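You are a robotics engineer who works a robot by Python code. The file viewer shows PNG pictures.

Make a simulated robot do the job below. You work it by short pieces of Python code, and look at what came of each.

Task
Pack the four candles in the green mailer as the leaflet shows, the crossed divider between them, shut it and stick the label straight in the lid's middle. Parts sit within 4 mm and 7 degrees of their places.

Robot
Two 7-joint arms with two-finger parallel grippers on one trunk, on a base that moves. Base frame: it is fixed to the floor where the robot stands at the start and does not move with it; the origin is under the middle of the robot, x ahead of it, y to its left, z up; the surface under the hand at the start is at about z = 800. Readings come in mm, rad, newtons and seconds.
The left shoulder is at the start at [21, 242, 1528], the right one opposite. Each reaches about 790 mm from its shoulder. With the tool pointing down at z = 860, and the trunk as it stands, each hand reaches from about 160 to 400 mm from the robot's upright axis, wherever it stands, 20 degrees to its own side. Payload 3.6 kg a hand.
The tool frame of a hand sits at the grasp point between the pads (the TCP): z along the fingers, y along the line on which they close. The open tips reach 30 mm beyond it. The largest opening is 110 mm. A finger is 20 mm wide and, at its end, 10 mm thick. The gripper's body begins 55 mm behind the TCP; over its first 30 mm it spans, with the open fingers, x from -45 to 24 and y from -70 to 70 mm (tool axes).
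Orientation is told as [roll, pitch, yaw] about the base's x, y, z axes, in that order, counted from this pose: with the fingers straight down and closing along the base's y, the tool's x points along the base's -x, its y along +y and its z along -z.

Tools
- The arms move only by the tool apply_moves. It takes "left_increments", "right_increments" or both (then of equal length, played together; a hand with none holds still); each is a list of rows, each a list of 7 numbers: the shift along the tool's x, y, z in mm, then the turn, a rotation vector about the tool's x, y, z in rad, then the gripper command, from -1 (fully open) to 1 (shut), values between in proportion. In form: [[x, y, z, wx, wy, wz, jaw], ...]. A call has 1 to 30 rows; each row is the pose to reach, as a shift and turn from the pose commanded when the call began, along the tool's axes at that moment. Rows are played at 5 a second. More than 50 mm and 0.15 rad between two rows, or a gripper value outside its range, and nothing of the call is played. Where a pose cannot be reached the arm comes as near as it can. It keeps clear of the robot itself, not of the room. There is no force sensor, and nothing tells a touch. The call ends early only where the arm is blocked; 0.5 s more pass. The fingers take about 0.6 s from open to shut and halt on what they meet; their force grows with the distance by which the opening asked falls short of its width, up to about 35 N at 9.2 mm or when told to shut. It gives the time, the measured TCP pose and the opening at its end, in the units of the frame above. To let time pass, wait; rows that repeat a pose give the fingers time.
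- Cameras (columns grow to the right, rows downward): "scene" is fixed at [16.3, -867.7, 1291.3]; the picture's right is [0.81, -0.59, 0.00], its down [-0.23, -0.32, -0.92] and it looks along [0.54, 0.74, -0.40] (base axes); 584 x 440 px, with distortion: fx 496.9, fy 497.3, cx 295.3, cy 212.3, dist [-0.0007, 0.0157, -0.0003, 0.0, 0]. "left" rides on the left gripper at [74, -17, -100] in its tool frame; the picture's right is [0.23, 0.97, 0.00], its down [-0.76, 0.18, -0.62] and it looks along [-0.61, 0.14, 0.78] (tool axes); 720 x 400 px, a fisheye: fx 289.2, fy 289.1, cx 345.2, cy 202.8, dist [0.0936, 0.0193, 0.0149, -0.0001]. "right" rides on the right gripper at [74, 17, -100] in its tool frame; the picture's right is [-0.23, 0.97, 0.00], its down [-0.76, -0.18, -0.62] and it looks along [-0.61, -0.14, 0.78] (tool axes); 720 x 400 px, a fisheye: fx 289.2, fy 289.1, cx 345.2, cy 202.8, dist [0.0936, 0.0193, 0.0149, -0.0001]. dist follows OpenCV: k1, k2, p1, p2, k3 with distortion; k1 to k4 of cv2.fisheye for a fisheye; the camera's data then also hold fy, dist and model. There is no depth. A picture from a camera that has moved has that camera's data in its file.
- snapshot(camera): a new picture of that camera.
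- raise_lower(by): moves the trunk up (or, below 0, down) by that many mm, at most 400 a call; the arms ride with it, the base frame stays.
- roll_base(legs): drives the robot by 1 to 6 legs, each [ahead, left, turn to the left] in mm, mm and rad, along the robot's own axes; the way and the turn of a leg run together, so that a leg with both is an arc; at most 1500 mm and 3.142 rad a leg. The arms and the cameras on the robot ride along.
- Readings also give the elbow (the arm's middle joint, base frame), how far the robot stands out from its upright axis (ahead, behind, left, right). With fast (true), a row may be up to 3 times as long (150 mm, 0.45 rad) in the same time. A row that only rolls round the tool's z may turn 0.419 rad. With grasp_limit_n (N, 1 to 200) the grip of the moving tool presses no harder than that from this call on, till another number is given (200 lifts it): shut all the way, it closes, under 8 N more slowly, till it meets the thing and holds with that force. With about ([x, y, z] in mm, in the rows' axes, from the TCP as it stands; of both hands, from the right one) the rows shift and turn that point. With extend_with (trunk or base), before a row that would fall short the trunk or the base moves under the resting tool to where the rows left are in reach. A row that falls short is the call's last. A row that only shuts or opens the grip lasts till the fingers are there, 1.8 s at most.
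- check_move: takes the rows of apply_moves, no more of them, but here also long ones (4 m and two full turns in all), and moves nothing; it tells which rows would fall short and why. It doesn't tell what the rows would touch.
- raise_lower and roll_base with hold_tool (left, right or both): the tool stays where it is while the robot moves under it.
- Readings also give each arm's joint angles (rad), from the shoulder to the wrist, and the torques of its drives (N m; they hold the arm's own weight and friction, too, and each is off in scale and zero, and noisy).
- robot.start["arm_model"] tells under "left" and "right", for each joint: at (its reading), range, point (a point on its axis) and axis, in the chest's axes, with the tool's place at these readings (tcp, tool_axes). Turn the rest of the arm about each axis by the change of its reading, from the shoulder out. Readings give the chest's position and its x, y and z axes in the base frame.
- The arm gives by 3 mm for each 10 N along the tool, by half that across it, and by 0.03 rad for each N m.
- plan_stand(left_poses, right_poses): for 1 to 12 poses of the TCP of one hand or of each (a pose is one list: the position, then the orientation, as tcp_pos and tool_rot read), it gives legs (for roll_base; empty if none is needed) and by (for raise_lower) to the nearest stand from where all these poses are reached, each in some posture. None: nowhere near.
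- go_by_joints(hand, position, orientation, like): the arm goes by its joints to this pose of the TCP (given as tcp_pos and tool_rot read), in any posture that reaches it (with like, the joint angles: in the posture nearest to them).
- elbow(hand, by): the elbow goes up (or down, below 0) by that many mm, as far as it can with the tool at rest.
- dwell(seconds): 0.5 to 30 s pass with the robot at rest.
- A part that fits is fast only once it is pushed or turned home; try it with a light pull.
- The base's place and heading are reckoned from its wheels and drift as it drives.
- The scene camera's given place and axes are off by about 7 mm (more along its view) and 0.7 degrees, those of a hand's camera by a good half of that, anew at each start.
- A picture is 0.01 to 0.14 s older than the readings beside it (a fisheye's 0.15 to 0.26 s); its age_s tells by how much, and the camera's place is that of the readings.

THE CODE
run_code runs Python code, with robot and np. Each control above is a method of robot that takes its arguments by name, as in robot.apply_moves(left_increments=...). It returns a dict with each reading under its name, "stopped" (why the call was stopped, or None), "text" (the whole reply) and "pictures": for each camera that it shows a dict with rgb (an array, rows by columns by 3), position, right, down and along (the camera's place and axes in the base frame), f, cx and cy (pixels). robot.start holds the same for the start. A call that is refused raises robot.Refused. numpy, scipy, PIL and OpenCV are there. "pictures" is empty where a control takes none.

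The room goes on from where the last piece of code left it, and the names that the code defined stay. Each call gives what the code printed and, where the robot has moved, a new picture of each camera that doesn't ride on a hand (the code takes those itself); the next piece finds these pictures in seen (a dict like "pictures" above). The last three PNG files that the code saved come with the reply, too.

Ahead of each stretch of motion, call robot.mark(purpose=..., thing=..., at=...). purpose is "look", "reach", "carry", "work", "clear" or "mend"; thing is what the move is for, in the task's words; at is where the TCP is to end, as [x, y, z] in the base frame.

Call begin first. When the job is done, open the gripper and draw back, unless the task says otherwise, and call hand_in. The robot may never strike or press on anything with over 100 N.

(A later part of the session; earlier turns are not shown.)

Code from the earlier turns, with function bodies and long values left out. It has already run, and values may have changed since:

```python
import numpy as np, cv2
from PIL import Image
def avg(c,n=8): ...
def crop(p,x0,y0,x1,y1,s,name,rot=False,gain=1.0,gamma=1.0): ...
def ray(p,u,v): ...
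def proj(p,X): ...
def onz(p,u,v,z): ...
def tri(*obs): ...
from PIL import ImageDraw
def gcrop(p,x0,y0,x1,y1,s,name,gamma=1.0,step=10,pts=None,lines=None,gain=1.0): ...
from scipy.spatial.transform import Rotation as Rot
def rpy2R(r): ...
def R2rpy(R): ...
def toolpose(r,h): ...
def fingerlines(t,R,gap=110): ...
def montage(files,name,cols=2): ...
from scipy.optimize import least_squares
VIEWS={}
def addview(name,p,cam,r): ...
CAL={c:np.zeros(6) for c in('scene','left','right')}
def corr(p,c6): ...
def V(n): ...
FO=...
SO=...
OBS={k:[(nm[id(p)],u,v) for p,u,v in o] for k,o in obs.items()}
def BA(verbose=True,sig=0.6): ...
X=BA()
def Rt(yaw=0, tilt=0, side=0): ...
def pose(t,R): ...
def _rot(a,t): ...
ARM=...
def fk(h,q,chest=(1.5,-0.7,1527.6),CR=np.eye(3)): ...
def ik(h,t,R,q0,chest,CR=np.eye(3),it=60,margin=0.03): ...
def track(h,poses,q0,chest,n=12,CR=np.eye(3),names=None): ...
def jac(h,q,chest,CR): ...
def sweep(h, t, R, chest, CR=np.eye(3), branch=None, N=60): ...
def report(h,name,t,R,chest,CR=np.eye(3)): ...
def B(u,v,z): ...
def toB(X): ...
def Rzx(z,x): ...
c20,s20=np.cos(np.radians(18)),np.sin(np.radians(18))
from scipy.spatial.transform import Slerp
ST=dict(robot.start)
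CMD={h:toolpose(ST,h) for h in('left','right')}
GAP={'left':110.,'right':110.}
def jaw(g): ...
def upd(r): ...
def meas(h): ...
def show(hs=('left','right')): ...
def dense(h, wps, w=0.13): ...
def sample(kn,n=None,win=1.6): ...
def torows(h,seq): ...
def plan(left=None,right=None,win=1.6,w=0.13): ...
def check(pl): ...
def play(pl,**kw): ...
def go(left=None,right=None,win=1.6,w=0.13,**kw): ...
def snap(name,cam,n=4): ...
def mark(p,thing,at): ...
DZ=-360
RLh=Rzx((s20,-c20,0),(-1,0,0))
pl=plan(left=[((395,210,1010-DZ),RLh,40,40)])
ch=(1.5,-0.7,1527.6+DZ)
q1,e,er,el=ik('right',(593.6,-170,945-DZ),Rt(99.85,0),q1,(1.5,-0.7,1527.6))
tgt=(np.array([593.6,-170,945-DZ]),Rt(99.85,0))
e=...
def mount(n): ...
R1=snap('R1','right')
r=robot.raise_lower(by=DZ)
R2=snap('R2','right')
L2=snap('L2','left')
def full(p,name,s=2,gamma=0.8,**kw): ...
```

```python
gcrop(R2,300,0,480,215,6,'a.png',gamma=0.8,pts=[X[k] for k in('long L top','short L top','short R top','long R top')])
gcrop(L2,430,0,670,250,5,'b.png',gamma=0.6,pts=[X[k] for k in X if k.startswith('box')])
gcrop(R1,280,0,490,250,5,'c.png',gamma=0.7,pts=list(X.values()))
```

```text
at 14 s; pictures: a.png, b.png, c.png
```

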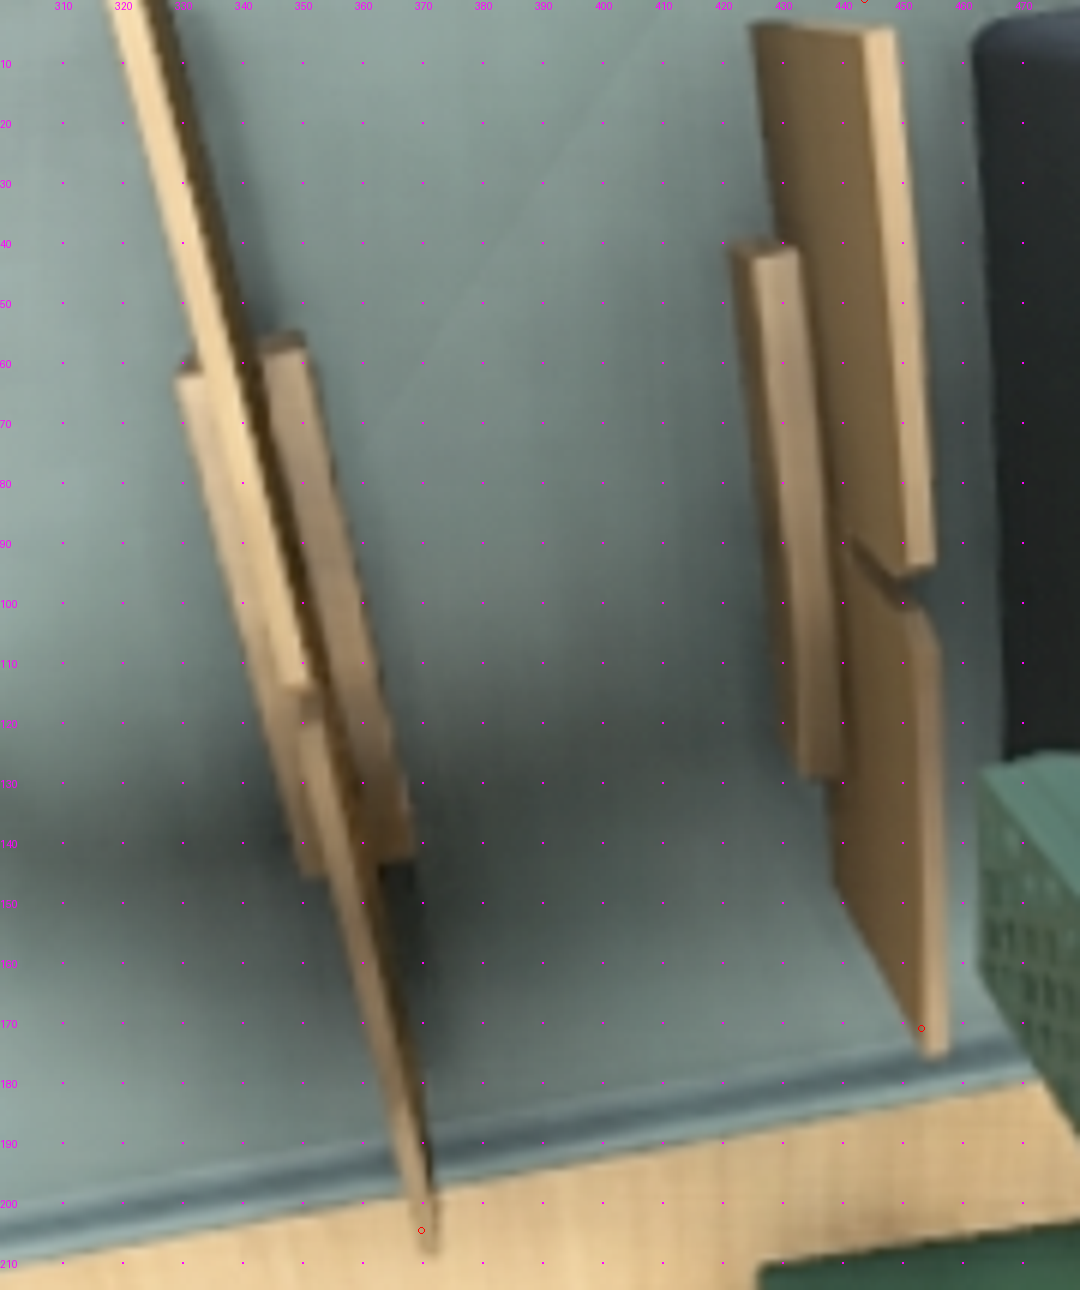

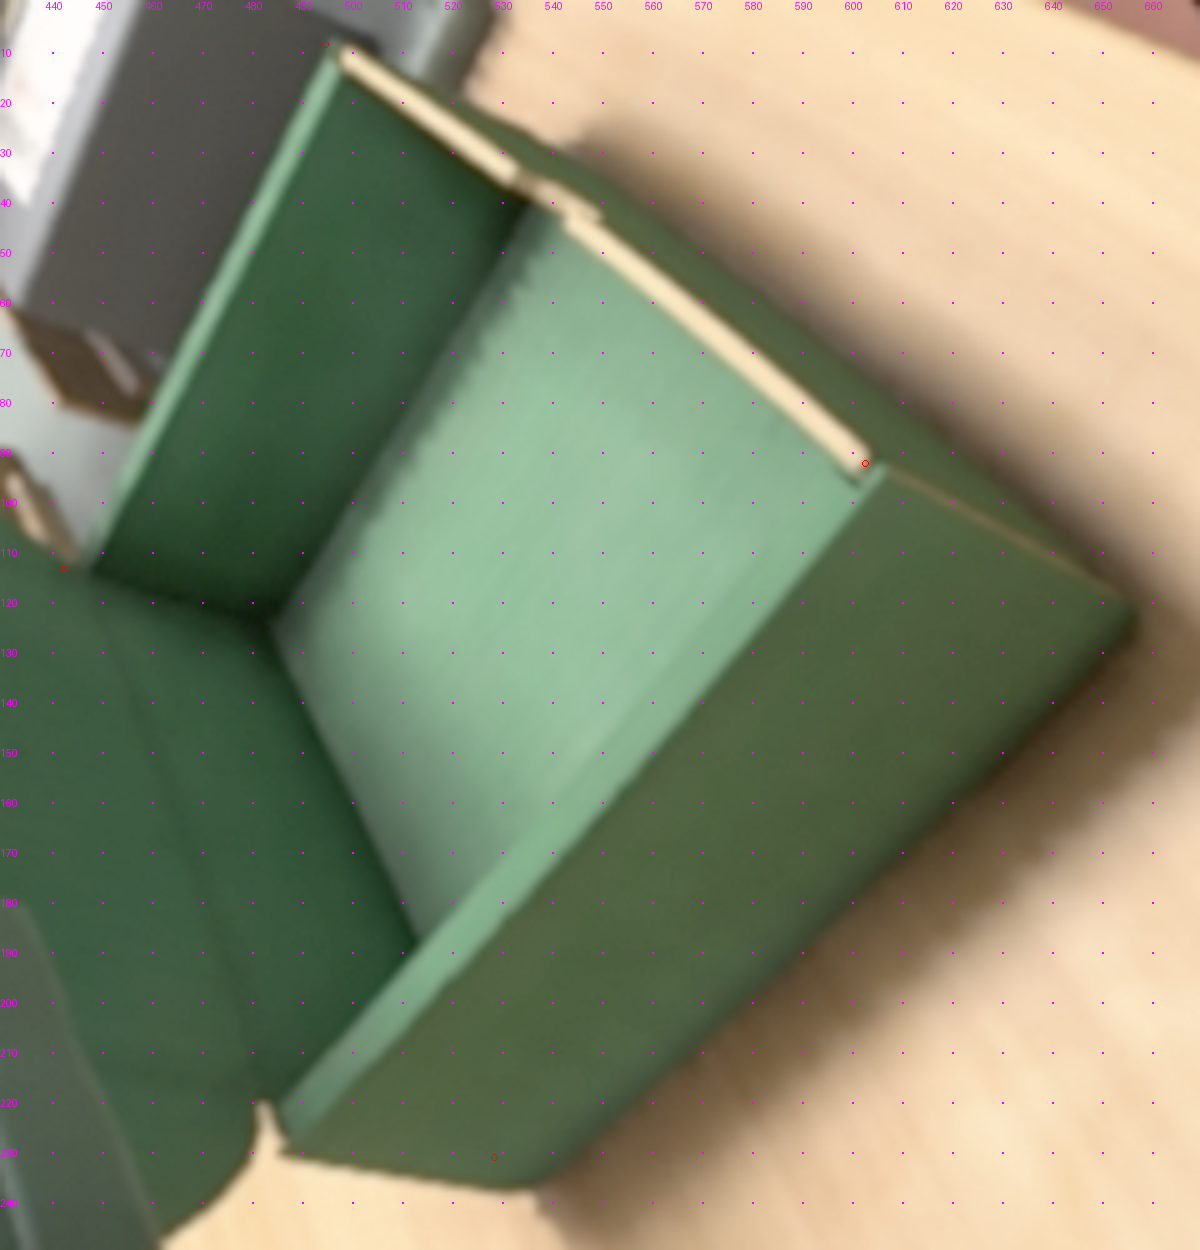

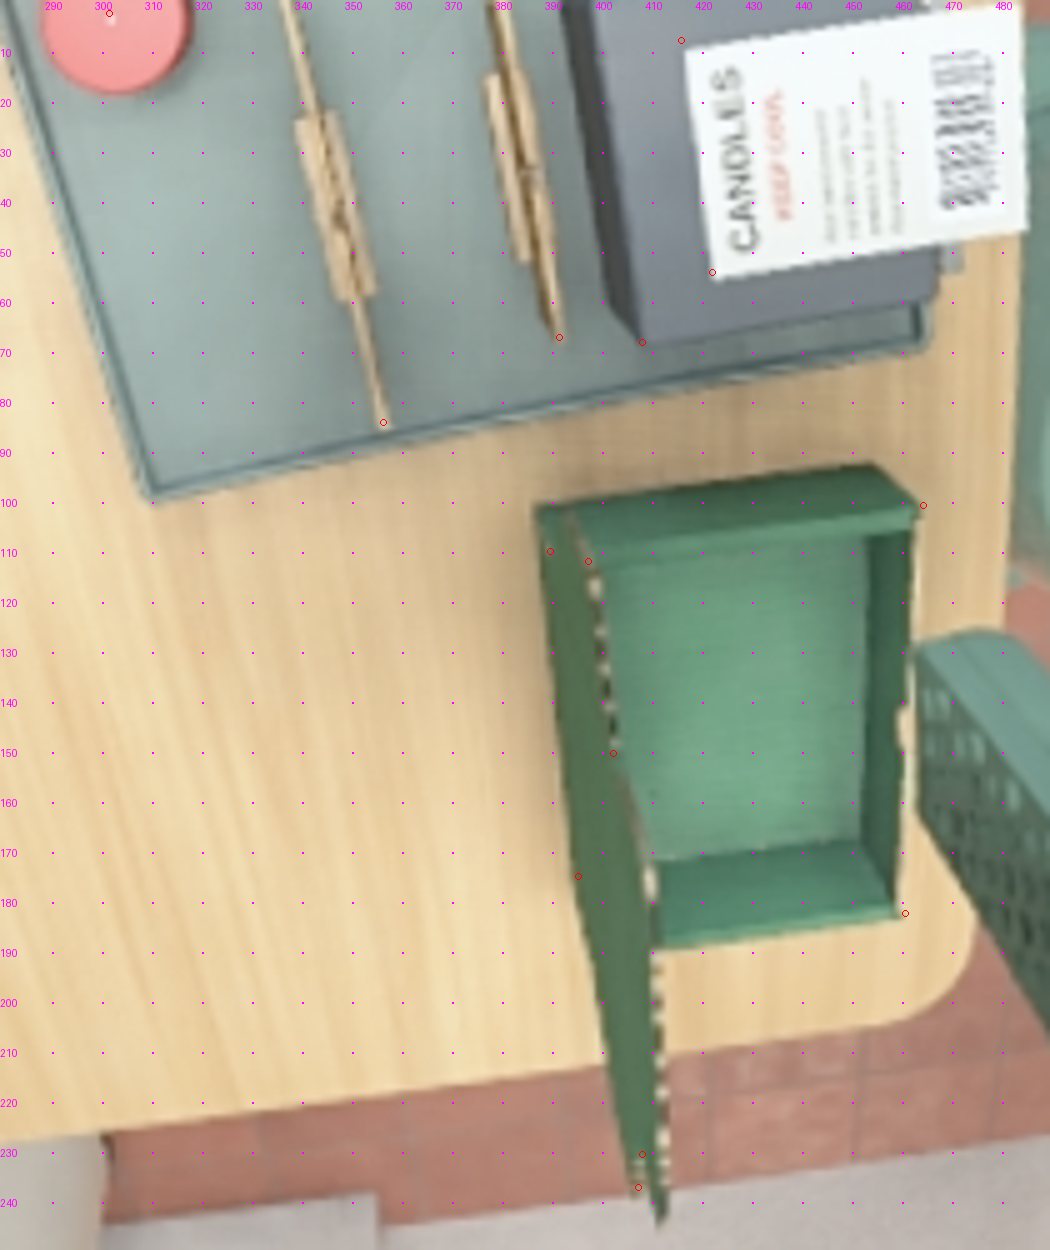

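```python
def add(k,n,u,v): OBS.setdefault(k,[]); OBS[k]=[o for o in OBS[k] if o[0]!=n]+[(n,u,v)]
for k,u,v in[('short R top',445.8,4.3),('short L top',455.5,175.8),('long L top',370.8,208.7),('label far L',540,161.3),('label far R',553.7,45.3)]: add(k,'R2',u,v)
for k,u,v in[('label far R',416.3,9.3),('label far L',422,55.3),('short L top',391.3,67.3),('long L top',356.3,85.3),('box FR top',463.3,102),('box FL top',459,183),('red',301.3,3.5),('label near L',485,45.5),('label near R',483.7,0.5),('box FR bot',454,92),('box BR bot',386.3,100.5)]: add(k,'R1',u,v)
for k,u,v in[('box FR top',496.3,7.5),('box FL top',606.5,92),('box BR floor',483.5,123.5),('box FL bot',657,123.5),('box BL top',485,230)]: add(k,'L2',u,v)
add('label near L','S0',209.3,256); add('label near R','S0',238,272.3); add('box FR bot','S0',193.5,267.7); add('box FL bot','S0',145.7,235.3)
add('box BR floor','L0',269,115.7); add('box BR bot','R0',528.5,66); add('box BR bot','R2',425.7,210.5); add('box BL top','R0',662.5,49); add('box BL top','L0',403.7,145.5)
OBS.pop('earL tip'); OBS.pop('tray FR'); OBS.pop('disp far R'); OBS.pop('disp far L')
NOM={'left':(np.array([74,-17,-100.]),np.array([[0.2275,0.9738,0],[0,0,0],[-0.6065,0.1417,0.7824]])),'right':(np.array([74,17,-100.]),np.array([[-0.2275,0.9738,0],[0,0,0],[-0.6065,-0.1417,0.7824]]))}
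for h in NOM:
    M=NOM[h][1]; M[1]=np.cross(M[2],M[0]); U,_,Vt=np.linalg.svd(M); NOM[h]=(NOM[h][0],(U@Vt).T)
MODE='tcp'; VN={}
def vtool(n,h,vn=None):
    t,R,g=VIEWS[n]['tools'][h]
    if vn is not None and VIEWS[n]['cam']==h: t=t+vn[:3]; R=Rot.from_rotvec(vn[3:]).as_matrix()@R
    return t,R,g
def basep(n,vn=None):
    v=VIEWS[n]; p=dict(v['p']); c=v['cam']
    if c=='scene' or MODE=='given': return p
    t,R,g=vtool(n,c,vn); p['position']=t+R@NOM[c][0]; p['right'],p['down'],p['along']=(R@NOM[c][1]).T
    return p
def V(n): return corr(basep(n,VN.get(n)),CAL[VIEWS[n]['cam']])
G=np.array([1,30,10,24,-65,25,46.])
def BA(verbose=True,sig=0.5,vs_=(0.5,0.002),keysprint=None):
    global G
    keys=[k for k in OBS if len(OBS[k])>1]
    X0=np.array([tri(*[(V(n),u,v) for n,u,v in OBS[k]])[0] for k in keys])
    cams=list(CAL); hv=sorted({n for k in keys for n,u,v in OBS[k] if VIEWS[n]['cam']!='scene'})
    g0=np.array([0,30,10,24,-65,24,46.])
    x0=np.concatenate([np.concatenate([CAL[c] for c in cams]),G,np.concatenate([VN.get(n,np.zeros(6)) for n in hv]),X0.ravel()])
    nc=6*len(cams); nv=nc+7+6*len(hv)
    byv={}
    for i,k in enumerate(keys):
        for n,u,v in OBS[k]: byv.setdefault(n,[]).append((i,u,v))
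    byv={n:np.array(a) for n,a in byv.items()}
    def res(x):
        C={c:x[6*i:6*i+6] for i,c in enumerate(cams)}; g=x[nc:nc+7]; vn=dict(zip(hv,x[nc+7:nv].reshape(-1,6))); X=x[nv:].reshape(-1,3)
        need=set(byv)|{f[0] for f in FO}
        vs={n:corr(basep(n,vn.get(n)),C[VIEWS[n]['cam']]) for n in need}
        r=[]
        for c in cams:
            s=(5,0.008) if c.startswith('scene') else (3,0.005)
            r+=list(C[c][:3]/s[0])+list(C[c][3:]/s[1])
        r+=list((g-g0)/np.array([1.5,1,0.5,1.5,10,10,10]))
        for n in hv: r+=list(vn[n][:3]/vs_[0])+list(vn[n][3:]/vs_[1])
        for n,h,sx,sy,o,u,v in FO:
            t,R,gap=vtool(n,h,vn.get(n))
            r+=list((proj(vs[n],t+R@np.array([sx*g[2],sy*(gap/2+g[0]+o*(10-g[0])),g[1]]))[0]-(u,v))/sig)
        for n,h,i,u,v in SO:
            t,R,gap=vtool(n,h,vn.get(n))
            r+=list((proj(vs[n],t+R@np.array([g[3],np.sign(i)*g[4+abs(i)],g[4]]))[0]-(u,v))/sig)
        for n,a in byv.items(): r+=list(((proj(vs[n],X[a[:,0].astype(int)])-a[:,1:])/sig).ravel())
        return np.array(r)
    s=least_squares(res,x0,loss='soft_l1',x_scale='jac',max_nfev=25)
    for i,c in enumerate(cams): CAL[c]=s.x[6*i:6*i+6]
    G=s.x[nc:nc+7]; VN.update(zip(hv,s.x[nc+7:nv].reshape(-1,6)))
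    X=dict(zip(keys,s.x[nv:].reshape(-1,3)))
    print('cost',s.cost,'g',G)
    if verbose:
        for c in cams: print(c,CAL[c][:3],np.degrees(CAL[c][3:]))
        for n in hv: print(n,VN[n][:3],np.degrees(VN[n][3:]))
        for k in keysprint or keys: print(k,X[k],'B',toB(X[k]),[(n,*np.round(proj(V(n),X[k])[0]-(u,v),1).tolist()) for n,u,v in OBS[k]])
    return X
MODE='given'; X=BA(False); MODE='tcp'; VN={}; X=BA()
```

```text
cost 46.43488251186189 g [  0.62  30.62   9.65  23.89 -63.4   24.8   45.31]
cost 33.49643266954057 g [  0.84  29.31   9.7   24.13 -65.03  24.92  45.52]
scene [ 2.4  -0.02  2.01] [ 0.19  0.35 -0.59]
left [-1.16  3.9   4.35] [-0.28 -0.46  0.19]
right [-2.82 -3.08  5.05] [-0.04 -0.07 -0.04]
L0 [-0.3  -0.12 -0.03] [ 0.06  0.08 -0.08]
L2 [ 0.47  0.04 -0.1 ] [ 0.01 -0.06  0.05]
R0 [-0.02 -0.03  0.04] [-0.06  0.01 -0.01]
R1 [-0.24  0.09  0.05] [0.05 0.16 0.06]
R2 [ 0.08  0.08 -0.06] [ 0.   -0.   -0.04]
box FR top [371.03 -57.99 862.63] B [-73.19 -98.11 862.63] [('S0', -0.1, -0.1), ('L0', -0.0, 0.3), ('R1', 0.2, -0.1), ('L2', 0.1, -0.1)]
box FL top [346.52 137.35 861.72] B [-74.06  98.76 861.72] [('S0', -0.3, 0.2), ('L0', 0.1, -0.2), ('R1', 0.4, -0.2), ('L2', -0.2, 0.2)]
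box BR top [518.27 -41.11 862.58] B [ 75.02 -99.04 862.58] [('S0', -0.1, -0.1), ('L0', 0.0, -0.5), ('R0', 0.0, 0.6)]
box BL floor [492.8  147.76 804.41] B [ 72.42  91.52 804.41] [('S0', -0.2, -0.3), ('L0', 0.1, 0.1), ('R0', -0.3, -0.0)]
lid top L [ 494.09  144.46 1003.92] B [  73.3    88.09 1003.92] [('S0', -0.0, 0.0), ('L0', -0.0, 0.0)]
yellow [ 459.15 -362.55  849.41] B [ -22.29 -411.05  849.41] [('S0', -0.1, -0.2), ('L0', 0.2, -0.2), ('R0', -0.2, 0.2)]
white [ 555.73 -329.8   850.06] B [  77.52 -390.14  850.06] [('S0', -0.0, -0.1), ('L0', 0.1, -0.7), ('R0', 0.0, 0.5)]
label far R [ 479.75 -225.94  883.36] B [  14.57 -277.9   883.36] [('S0', 0.2, 0.0), ('L0', 0.2, 0.0), ('R0', 0.3, -0.1), ('R2', 0.1, -0.2), ('R1', -0.2, 0.2)]
label far L [ 465.98 -150.58  883.63] B [   9.95 -201.44  883.63] [('S0', 0.1, 0.3), ('L0', -0.5, -0.0), ('R0', -0.1, -0.2), ('R2', -0.2, 0.3), ('R1', 0.2, -0.0)]
short R top [ 535.67 -241.89  855.27] B [  68.17 -300.46  855.27] [('S0', 0.2, 0.2), ('L0', -0.1, -0.2), ('R0', -0.1, 0.4), ('R2', 0.1, 0.1)]
short L top [ 514.42 -121.77  854.89] B [  61.5  -178.65  854.89] [('L0', -0.4, 0.1), ('R0', 0.3, -0.2), ('R2', -0.2, -0.3), ('R1', 0.4, 1.0)]
long R top [ 607.57 -247.62  855.47] B [ 138.86 -314.78  855.47] [('S0', 0.4, -0.3), ('L0', 0.1, -0.1), ('R0', -0.0, -0.3)]
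long L top [580.95 -91.73 854.53] B [ 131.16 -156.82  854.53] [('S0', -0.1, -0.0), ('R0', 0.2, 0.1), ('R2', 0.1, -0.1), ('R1', -0.3, -0.0)]
long R bot [ 606.74 -247.64  808.65] B [ 138.03 -314.7   808.65] [('S0', 0.1, 0.0), ('L0', -0.1, -0.0), ('R0', 0.1, -0.0)]
blue [ 668.95 -338.11  849.82] B [ 188.92 -411.99  849.82] [('L0', 0.0, 0.3), ('R0', -0.1, -0.5), ('S0', 0.1, -0.1)]
red [ 667.41 -242.73  848.77] B [ 198.85 -317.12  848.77] [('R0', 0.2, 0.2), ('S0', 0.0, 0.2), ('R1', 0.2, -0.1)]
tray BR [ 733.27 -377.5   814.44] B [ 248.05 -458.83  814.44] [('S0', -0.2, -0.0), ('R0', -0.6, -0.1), ('L0', 0.2, 0.5)]
earR tip [521.88 -81.64 980.51] B [  73.73 -139.71  980.51] [('S0', 0.0, -0.0), ('R0', 0.0, -0.0)]
lid top R [ 515.99  -28.75 1005.18] B [  74.23  -86.5  1005.18] [('S0', 0.2, 0.0), ('R0', 0.1, -0.1)]
label near L [ 353.01 -170.38  882.32] B [-104.57 -207.52  882.32] [('R1', 0.1, 0.1), ('S0', 0.1, 0.1)]
label near R [ 365.81 -245.03  881.36] B [-100.84 -283.16  881.36] [('R1', -0.2, -0.2), ('S0', -0.2, -0.1)]
box FR bot [370.6  -58.95 802.03] B [-73.73 -99.01 802.03] [('R1', 0.0, 0.0), ('S0', 0.1, 0.0)]
box BR bot [517.47 -41.54 801.87] B [ 74.17 -99.37 801.87] [('R1', -0.3, -0.0), ('R0', -0.3, -0.2), ('R2', 0.0, 0.2)]
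box BR floor [512.93 -32.42 803.88] B [ 70.76 -89.78 803.88] [('L2', -0.3, 0.5), ('L0', -0.1, -1.3)]
box FL bot [348.16 138.7  800.83] B [-72.26  99.9  800.83] [('L2', -0.0, 0.0), ('S0', -0.0, 0.0)]
box BL top [493.18 156.03 862.74] B [ 73.79  99.68 862.74] [('L2', 0.3, -0.2), ('R0', 0.1, 0.0), ('L0', 0.1, 0.9)]
at 14 s; pictures: none, as the robot has not moved
```

```python
BC=np.array([432.2,48.45]); BY=7.0
S,Lc,Rc,R1,R2=V('S0'),V('L0'),V('R0'),V('R1'),V('R2')
A0=tri((S,353,232),(Rc,480,189),(R1,276.5,73),(R2,206.5,164.5)); A1=tri((S,538,309.5),(Rc,284.5,241),(Lc,53,201)); A2=tri((S,402.5,109),(R1,144.5,147))
print(A0,A1,A2)
LO=A2[0]; e1=A1[0]-A0[0]; e1/=np.linalg.norm(e1); e2=A0[0]-A2[0]; e2-=e1*(e1@e2); e2/=np.linalg.norm(e2)
def rect(p,O,e1,e2,a0,a1,b0,b1,s,name=None,gamma=1.0,step=0):
    a=np.arange(a0,a1,1/s); b=np.arange(b0,b1,1/s); Aa,Bb=np.meshgrid(a,b)
    uv=proj(p,O+Aa.reshape(-1,1)*e1+Bb.reshape(-1,1)*e2).astype(np.float32).reshape(*Aa.shape,2)
    im=cv2.remap(p['rgb'],uv[...,0],uv[...,1],cv2.INTER_CUBIC)
    im=Image.fromarray(((im/255.)**gamma*255).astype(np.uint8))
    if step:
        d=ImageDraw.Draw(im)
        for x in np.arange(np.ceil(a0/step)*step,a1,step):
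            d.text(((x-a0)*s-8,0),'%g'%x,fill=(255,0,255))
            for y in np.arange(np.ceil(b0/step)*step,b1,step): d.rectangle([(x-a0)*s-.5,(y-b0)*s-.5,(x-a0)*s+.5,(y-b0)*s+.5],fill=(255,0,255))
        for y in np.arange(np.ceil(b0/step)*step,b1,step): d.text((0,(y-b0)*s-5),'%g'%y,fill=(255,0,255))
    if name: im.save(name)
    return im
p=avg('right',16); VIEWS['R2']['p']['rgb']=p['rgb']; R2=V('R2')
rect(R2,LO,e1,e2,10,110,100,200,12,'a.png',step=5,gamma=1.3)
rect(R1,LO,e1,e2,0,240,0,290,4,'b.png')
```

```text
(array([ 740.8, -116.2,  802.8]), [1.5, 2.5, 1.8, 2.1]) (array([ 791.6, -534.2,  803. ]), [0.5, 1.4, 1.1]) (array([ 890.3,  -96.6, 1064. ]), [1.6, 1.6])
at 14 s; pictures: a.png, b.png
```

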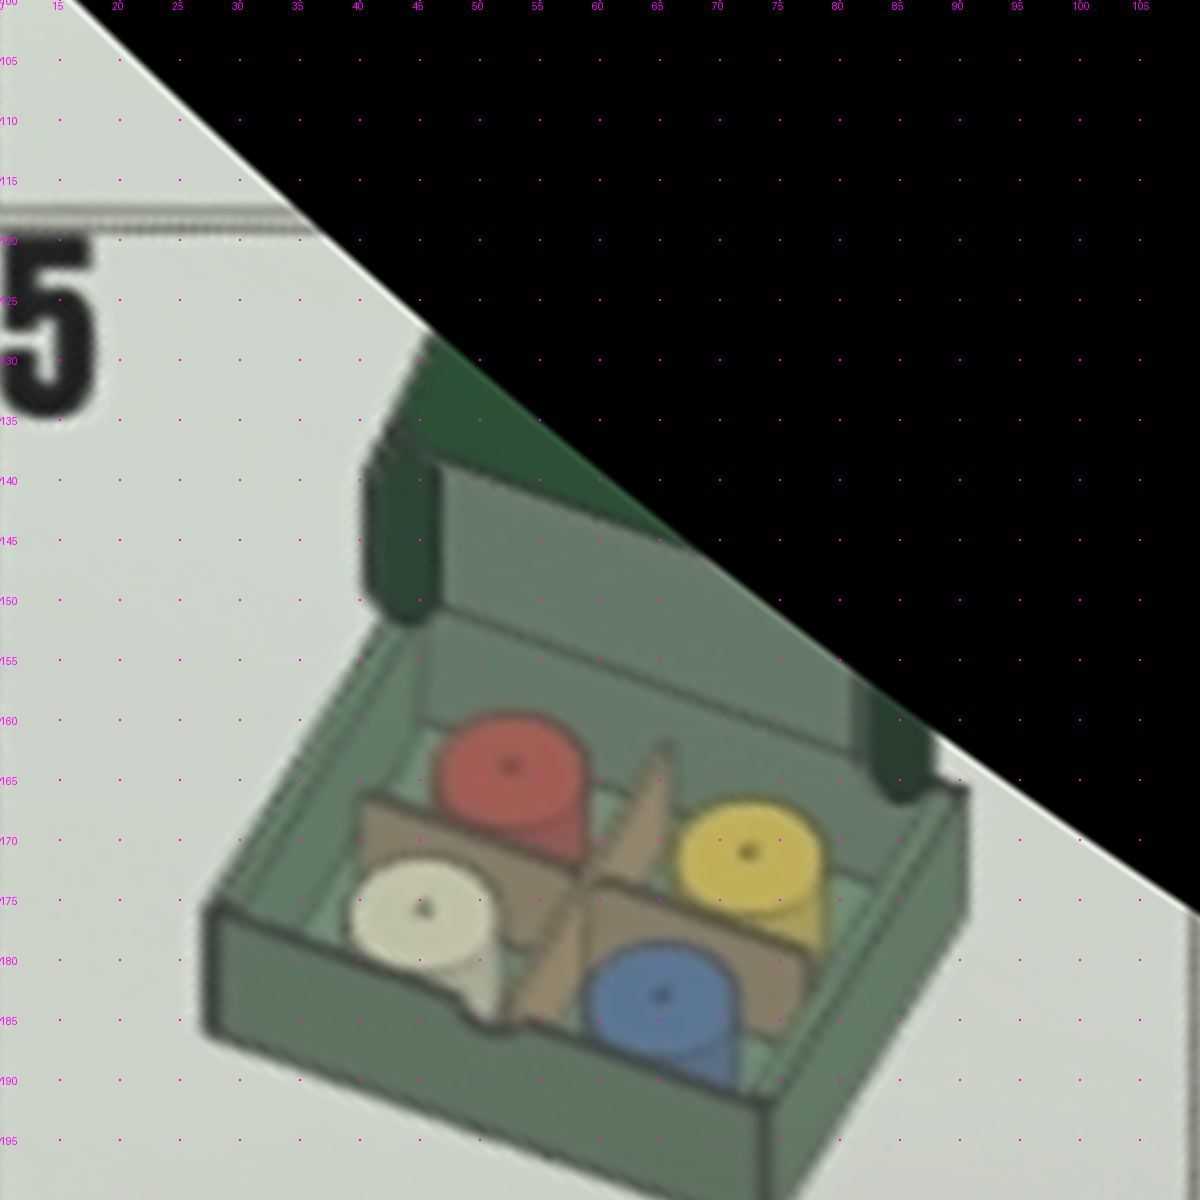

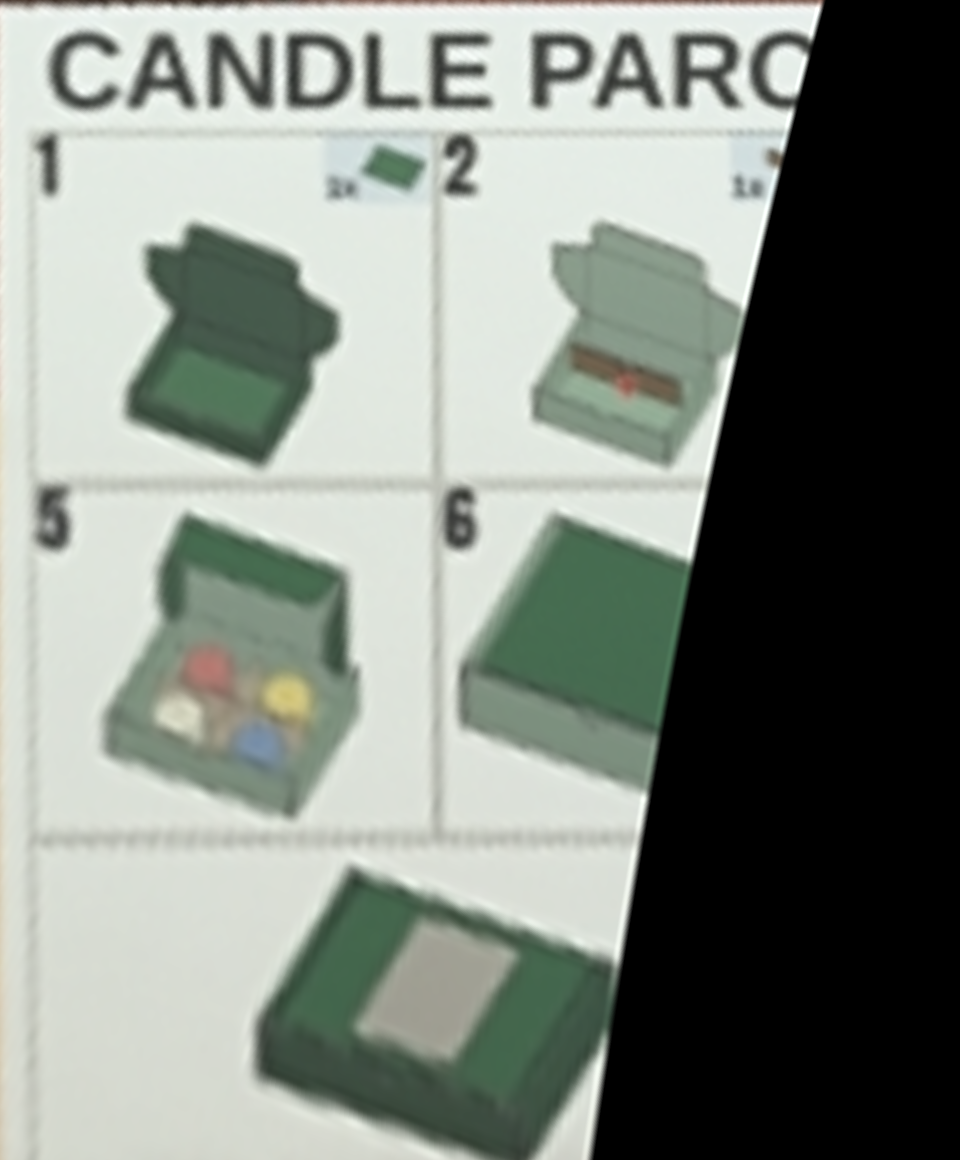

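```python
a=onz(R2,320.2,0,855); b=onz(R2,349.3,114,855); c=onz(R2,370.8,208.7,855); print(a,b,c,np.degrees(np.arctan2(*(c-a)[1::-1])))
print('short',onz(R2,445.8,4.3,855),onz(R2,452.8,94.5,855),onz(R2,454.5,106,855),onz(R2,455.5,175.8,855),'thick',onz(R2,443.2,4.3,855)-onz(R2,448.6,4.3,855))
LP=np.array([594.3,-169.7,864]); RLP=Rt(99.7,0)
mark('reach','long divider',LP)
go(right=[(LP+[0,0,35],RLP,22,20),(LP,RLP,22,12)])
R3=snap('R3','right'); S3=snap('S3','scene')
full(R3,'a.png',lines=[[X['long R top'],X['long L top']]]); gcrop(S3,270,180,370,280,9,'b.png')
```

```text
[ 607.57 -245.9   855.  ] [ 594.81 -174.49  855.  ] [581.07 -92.01 855.  ] 99.77069059478218
short [ 535.63 -241.96  855.  ] [ 525.88 -186.42  855.  ] [ 523.66 -178.37  855.  ] [ 514.23 -121.56  855.  ] thick [3.24 0.11 0.  ]
right tcp [ 594.7 -168.3  862.1] B [ 134.87 -234.94  862.1 ] rpy [ 0.29  0.17 99.52] gap 22.4 | err [ 0.4  1.4 -1.9] [-0.22  0.25 -0.18]
   q [ 1.34  0.4  -1.23  1.18  1.8  -1.94 -0.39] elbow [358.2, -340.3, 1057.2] tq [17.25 -0.49  6.09  2.79 -0.12 -0.11 -0.13]
t 15.5 chest [60.2, 0.7, 1168.2] stopped None
at 16 s; pictures: scene, a.png, b.png
```

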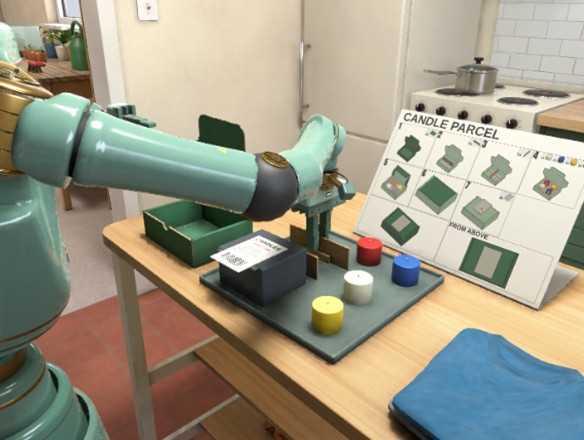

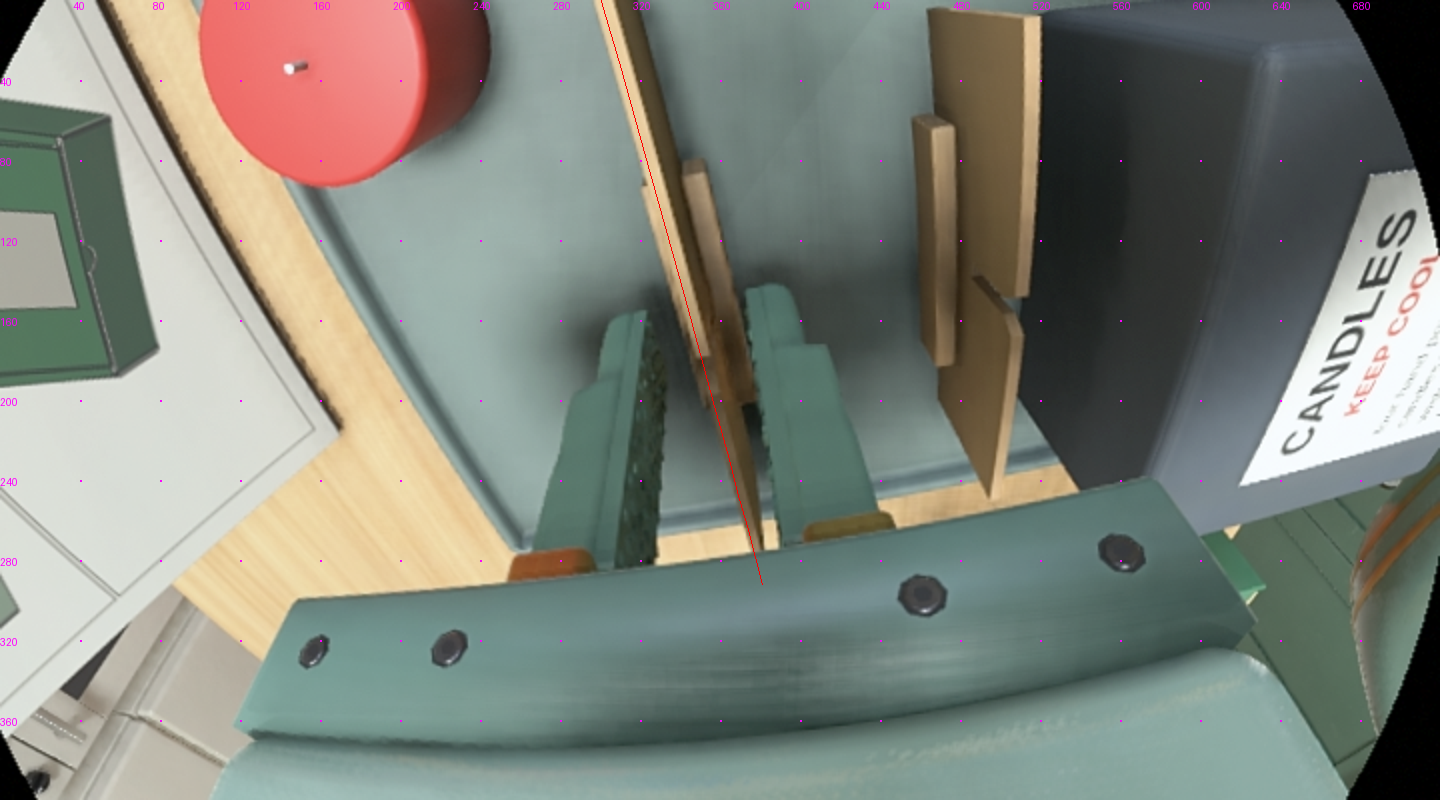

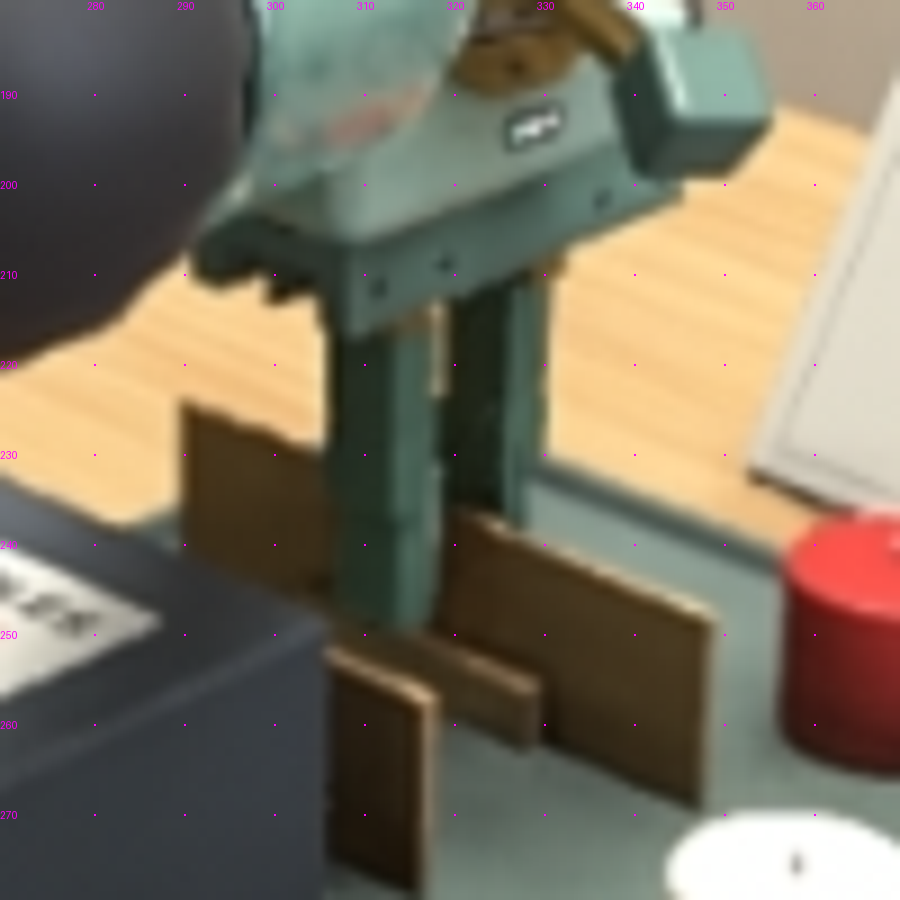

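```python
sa=np.array([535.65,-241.9,855]); sb=np.array([514.3,-121.65,855]); es=(sb-sa)/np.linalg.norm(sb-sa); ns=np.array([es[1],-es[0],0]); sc=(sa+sb)/2
print(sc,np.linalg.norm(sb-sa),np.degrees(np.arctan2(es[1],es[0])))
R3=snap('R3','right',12)
rect(R3,sc+1.6*ns,es,np.array([0,0,-1.]),-70,70,-8,55,9,'a.png',step=5,gamma=0.7)
gcrop(R3,450,100,540,200,10,'b.png',gamma=0.7)
mark('reach','long divider',LP)
go(right=[(None,None,0,10,1.5),(None,None,0,10,1)],win=0.5)
R4=snap('R4','right'); gcrop(R4,260,0,460,290,4,'c.png')
```

```text
[ 524.97 -181.78  855.  ] 122.13060631962817 100.0677676253646
right tcp [ 594.7 -168.   862.6] B [ 134.91 -234.64  862.6 ] rpy [ 0.17  0.06 99.58] gap 2.1 | err [ 0.4  1.7 -1.4] [-0.09  0.16 -0.12]
   q [ 1.34  0.4  -1.23  1.18  1.8  -1.94 -0.39] elbow [358.2, -336.4, 1059.8] tq [17.29 -0.24  5.96  2.53 -0.23  0.02 -0.1 ]
t 16.7 chest [59.9, 0.8, 1168.2] stopped None
at 17 s; pictures: scene, a.png, b.png, c.png
```

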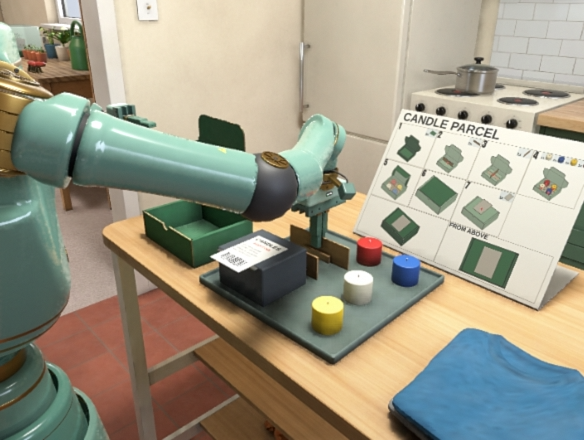

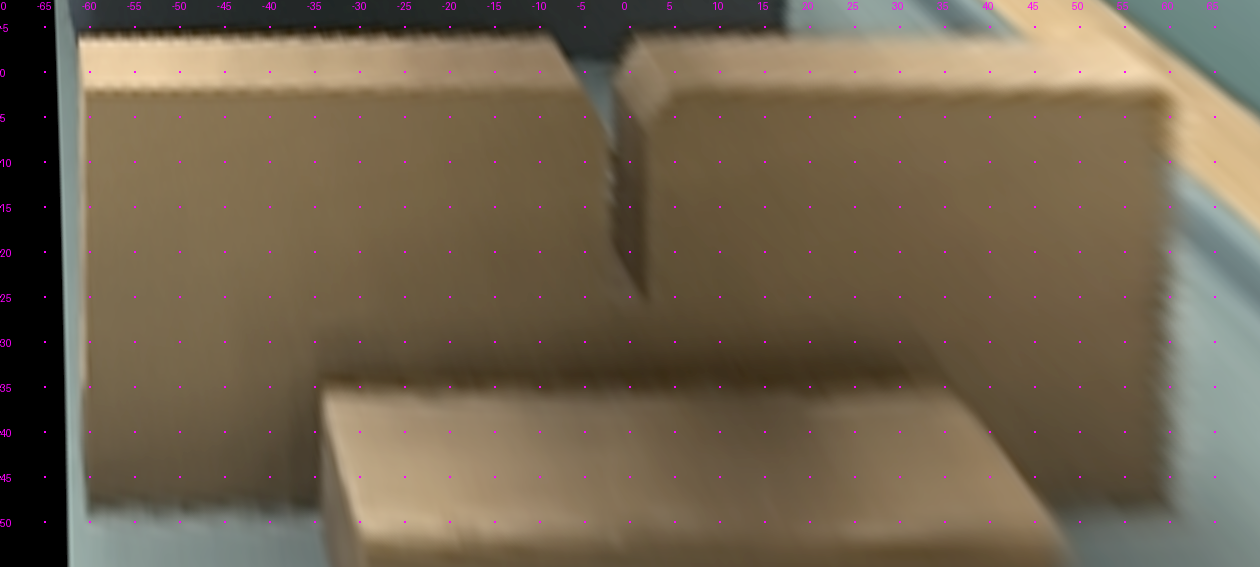

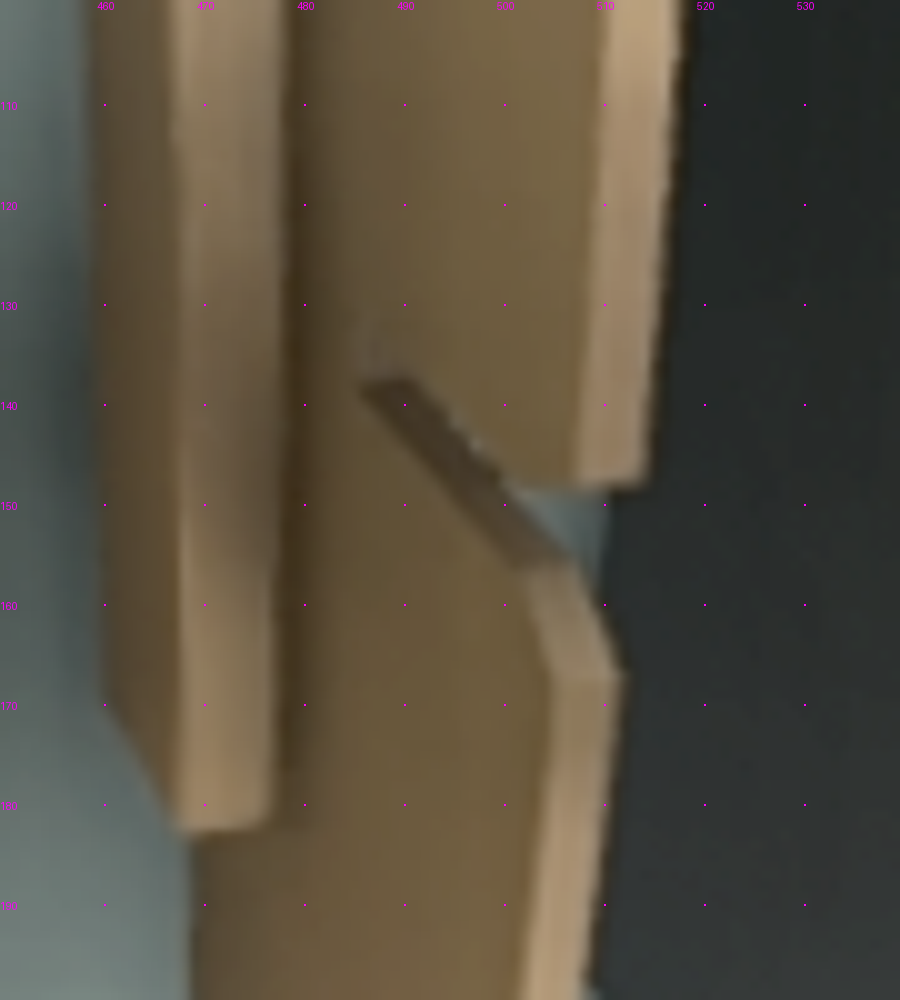

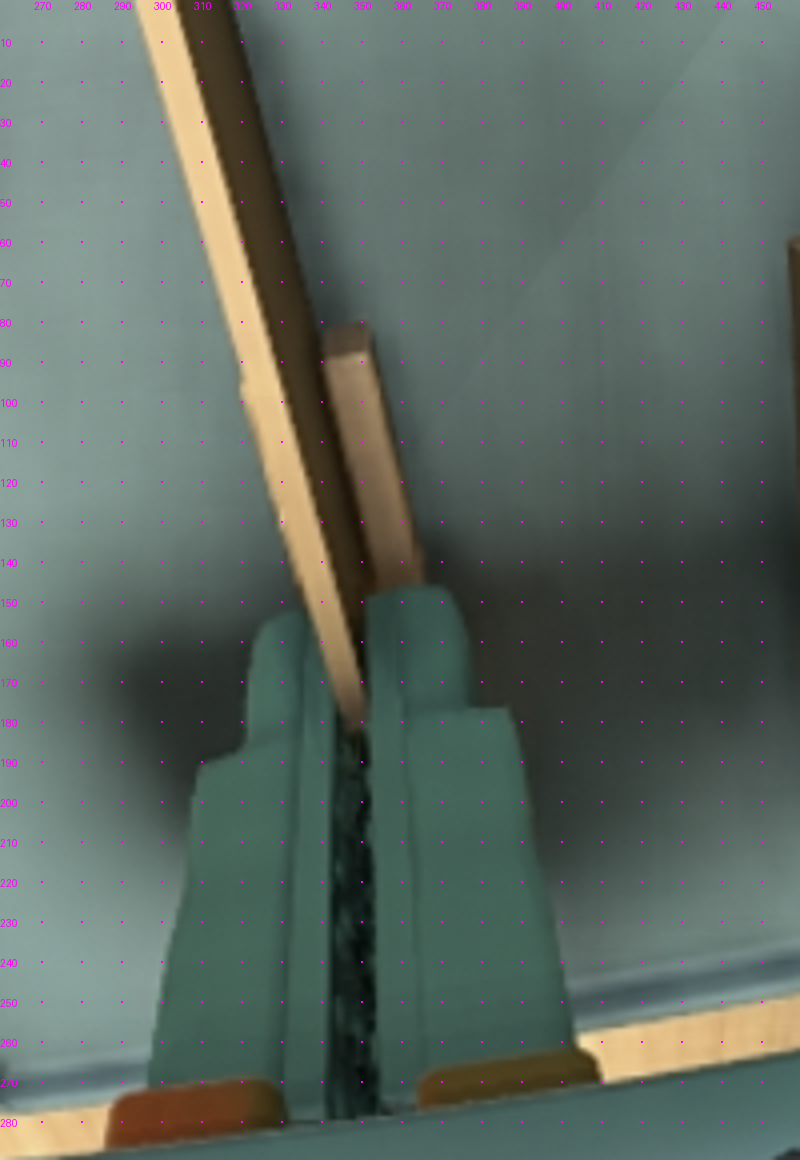

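```python
def onplane(p,u,v,O,n):
    o,d=ray(p,u,v); return o+d*((np.array(O)-o)@n)/(d@n)
t,R=meas('right')
for uv in[(388,176.5),(309,191),(376,170),(321,180),(403,260),(296,280)]: print(R.T@(onplane(R4,*uv,t+R@[9.7,0,0],R[:,0])-t))
RLB=Rt(97,0)
hov=B(-0.5,1.0,868)
pl=plan(right=[(LP+[0,0,30],None,0,15),((590,-192,952),None,0,30),((470,-185,955),RLB,0,40),(B(-3,-130,955),RLB,0,40),(B(-0.5,1,935),RLB,0,40),(B(-0.5,1,900),RLB,0,20),(hov,RLB,0,14)])
check(pl)
mark('carry','long divider',hov)
play(pl); show(['right'])
R5=snap('R5','right'); L5=snap('L5','left'); S5=snap('S5','scene')
def boxlines(z0=804.1,z1=862.5):
    o=[B(u,v,z1) for u,v in[(-74,-99),(74,-99),(74,99),(-74,99),(-74,-99)]]
    f=[B(u,v,z0) for u,v in[(-71,-91),(71,-91),(71,91),(-71,91),(-71,-91)]]
    return [o,f]
t,R=meas('right'); plate=[t+R@np.array(q) for q in[(80.6,0,7.6),(-77.4,0,7.6),(-77.4,0,54.3),(80.6,0,54.3),(80.6,0,7.6)]]
full(R5,'a.png',lines=boxlines()+[plate]); gcrop(L5,400,0,680,250,5,'b.png',gamma=0.7,lines=boxlines()+[plate])
```

```text
[ 9.7  16.16  0.27]
[  9.7  -16.22   0.66]
[ 9.7  11.91  6.54]
[  9.7  -11.57   7.07]
[  9.7   15.65 -41.87]
[  9.7  -15.83 -43.52]
19 rows: every row is in reach
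right tcp [431.3  46.8 868.9] B [ -1.09  -1.53 868.9 ] rpy [ 0.11  0.11 96.94] gap 2.1 | err [-0.28 -2.58  0.9 ] [-0.13  0.1  -0.06]
   q [ 1.41  0.07 -1.52  1.56  1.87 -1.94  0.41] elbow [375.2, -235.9, 1064.8] tq [14.57 -2.02  6.5   2.46  0.02 -0.12 -0.09]
t 21.5 chest [61.5, 0.1, 1164.7] stopped None
at 22 s; pictures: scene, a.png, b.png
```

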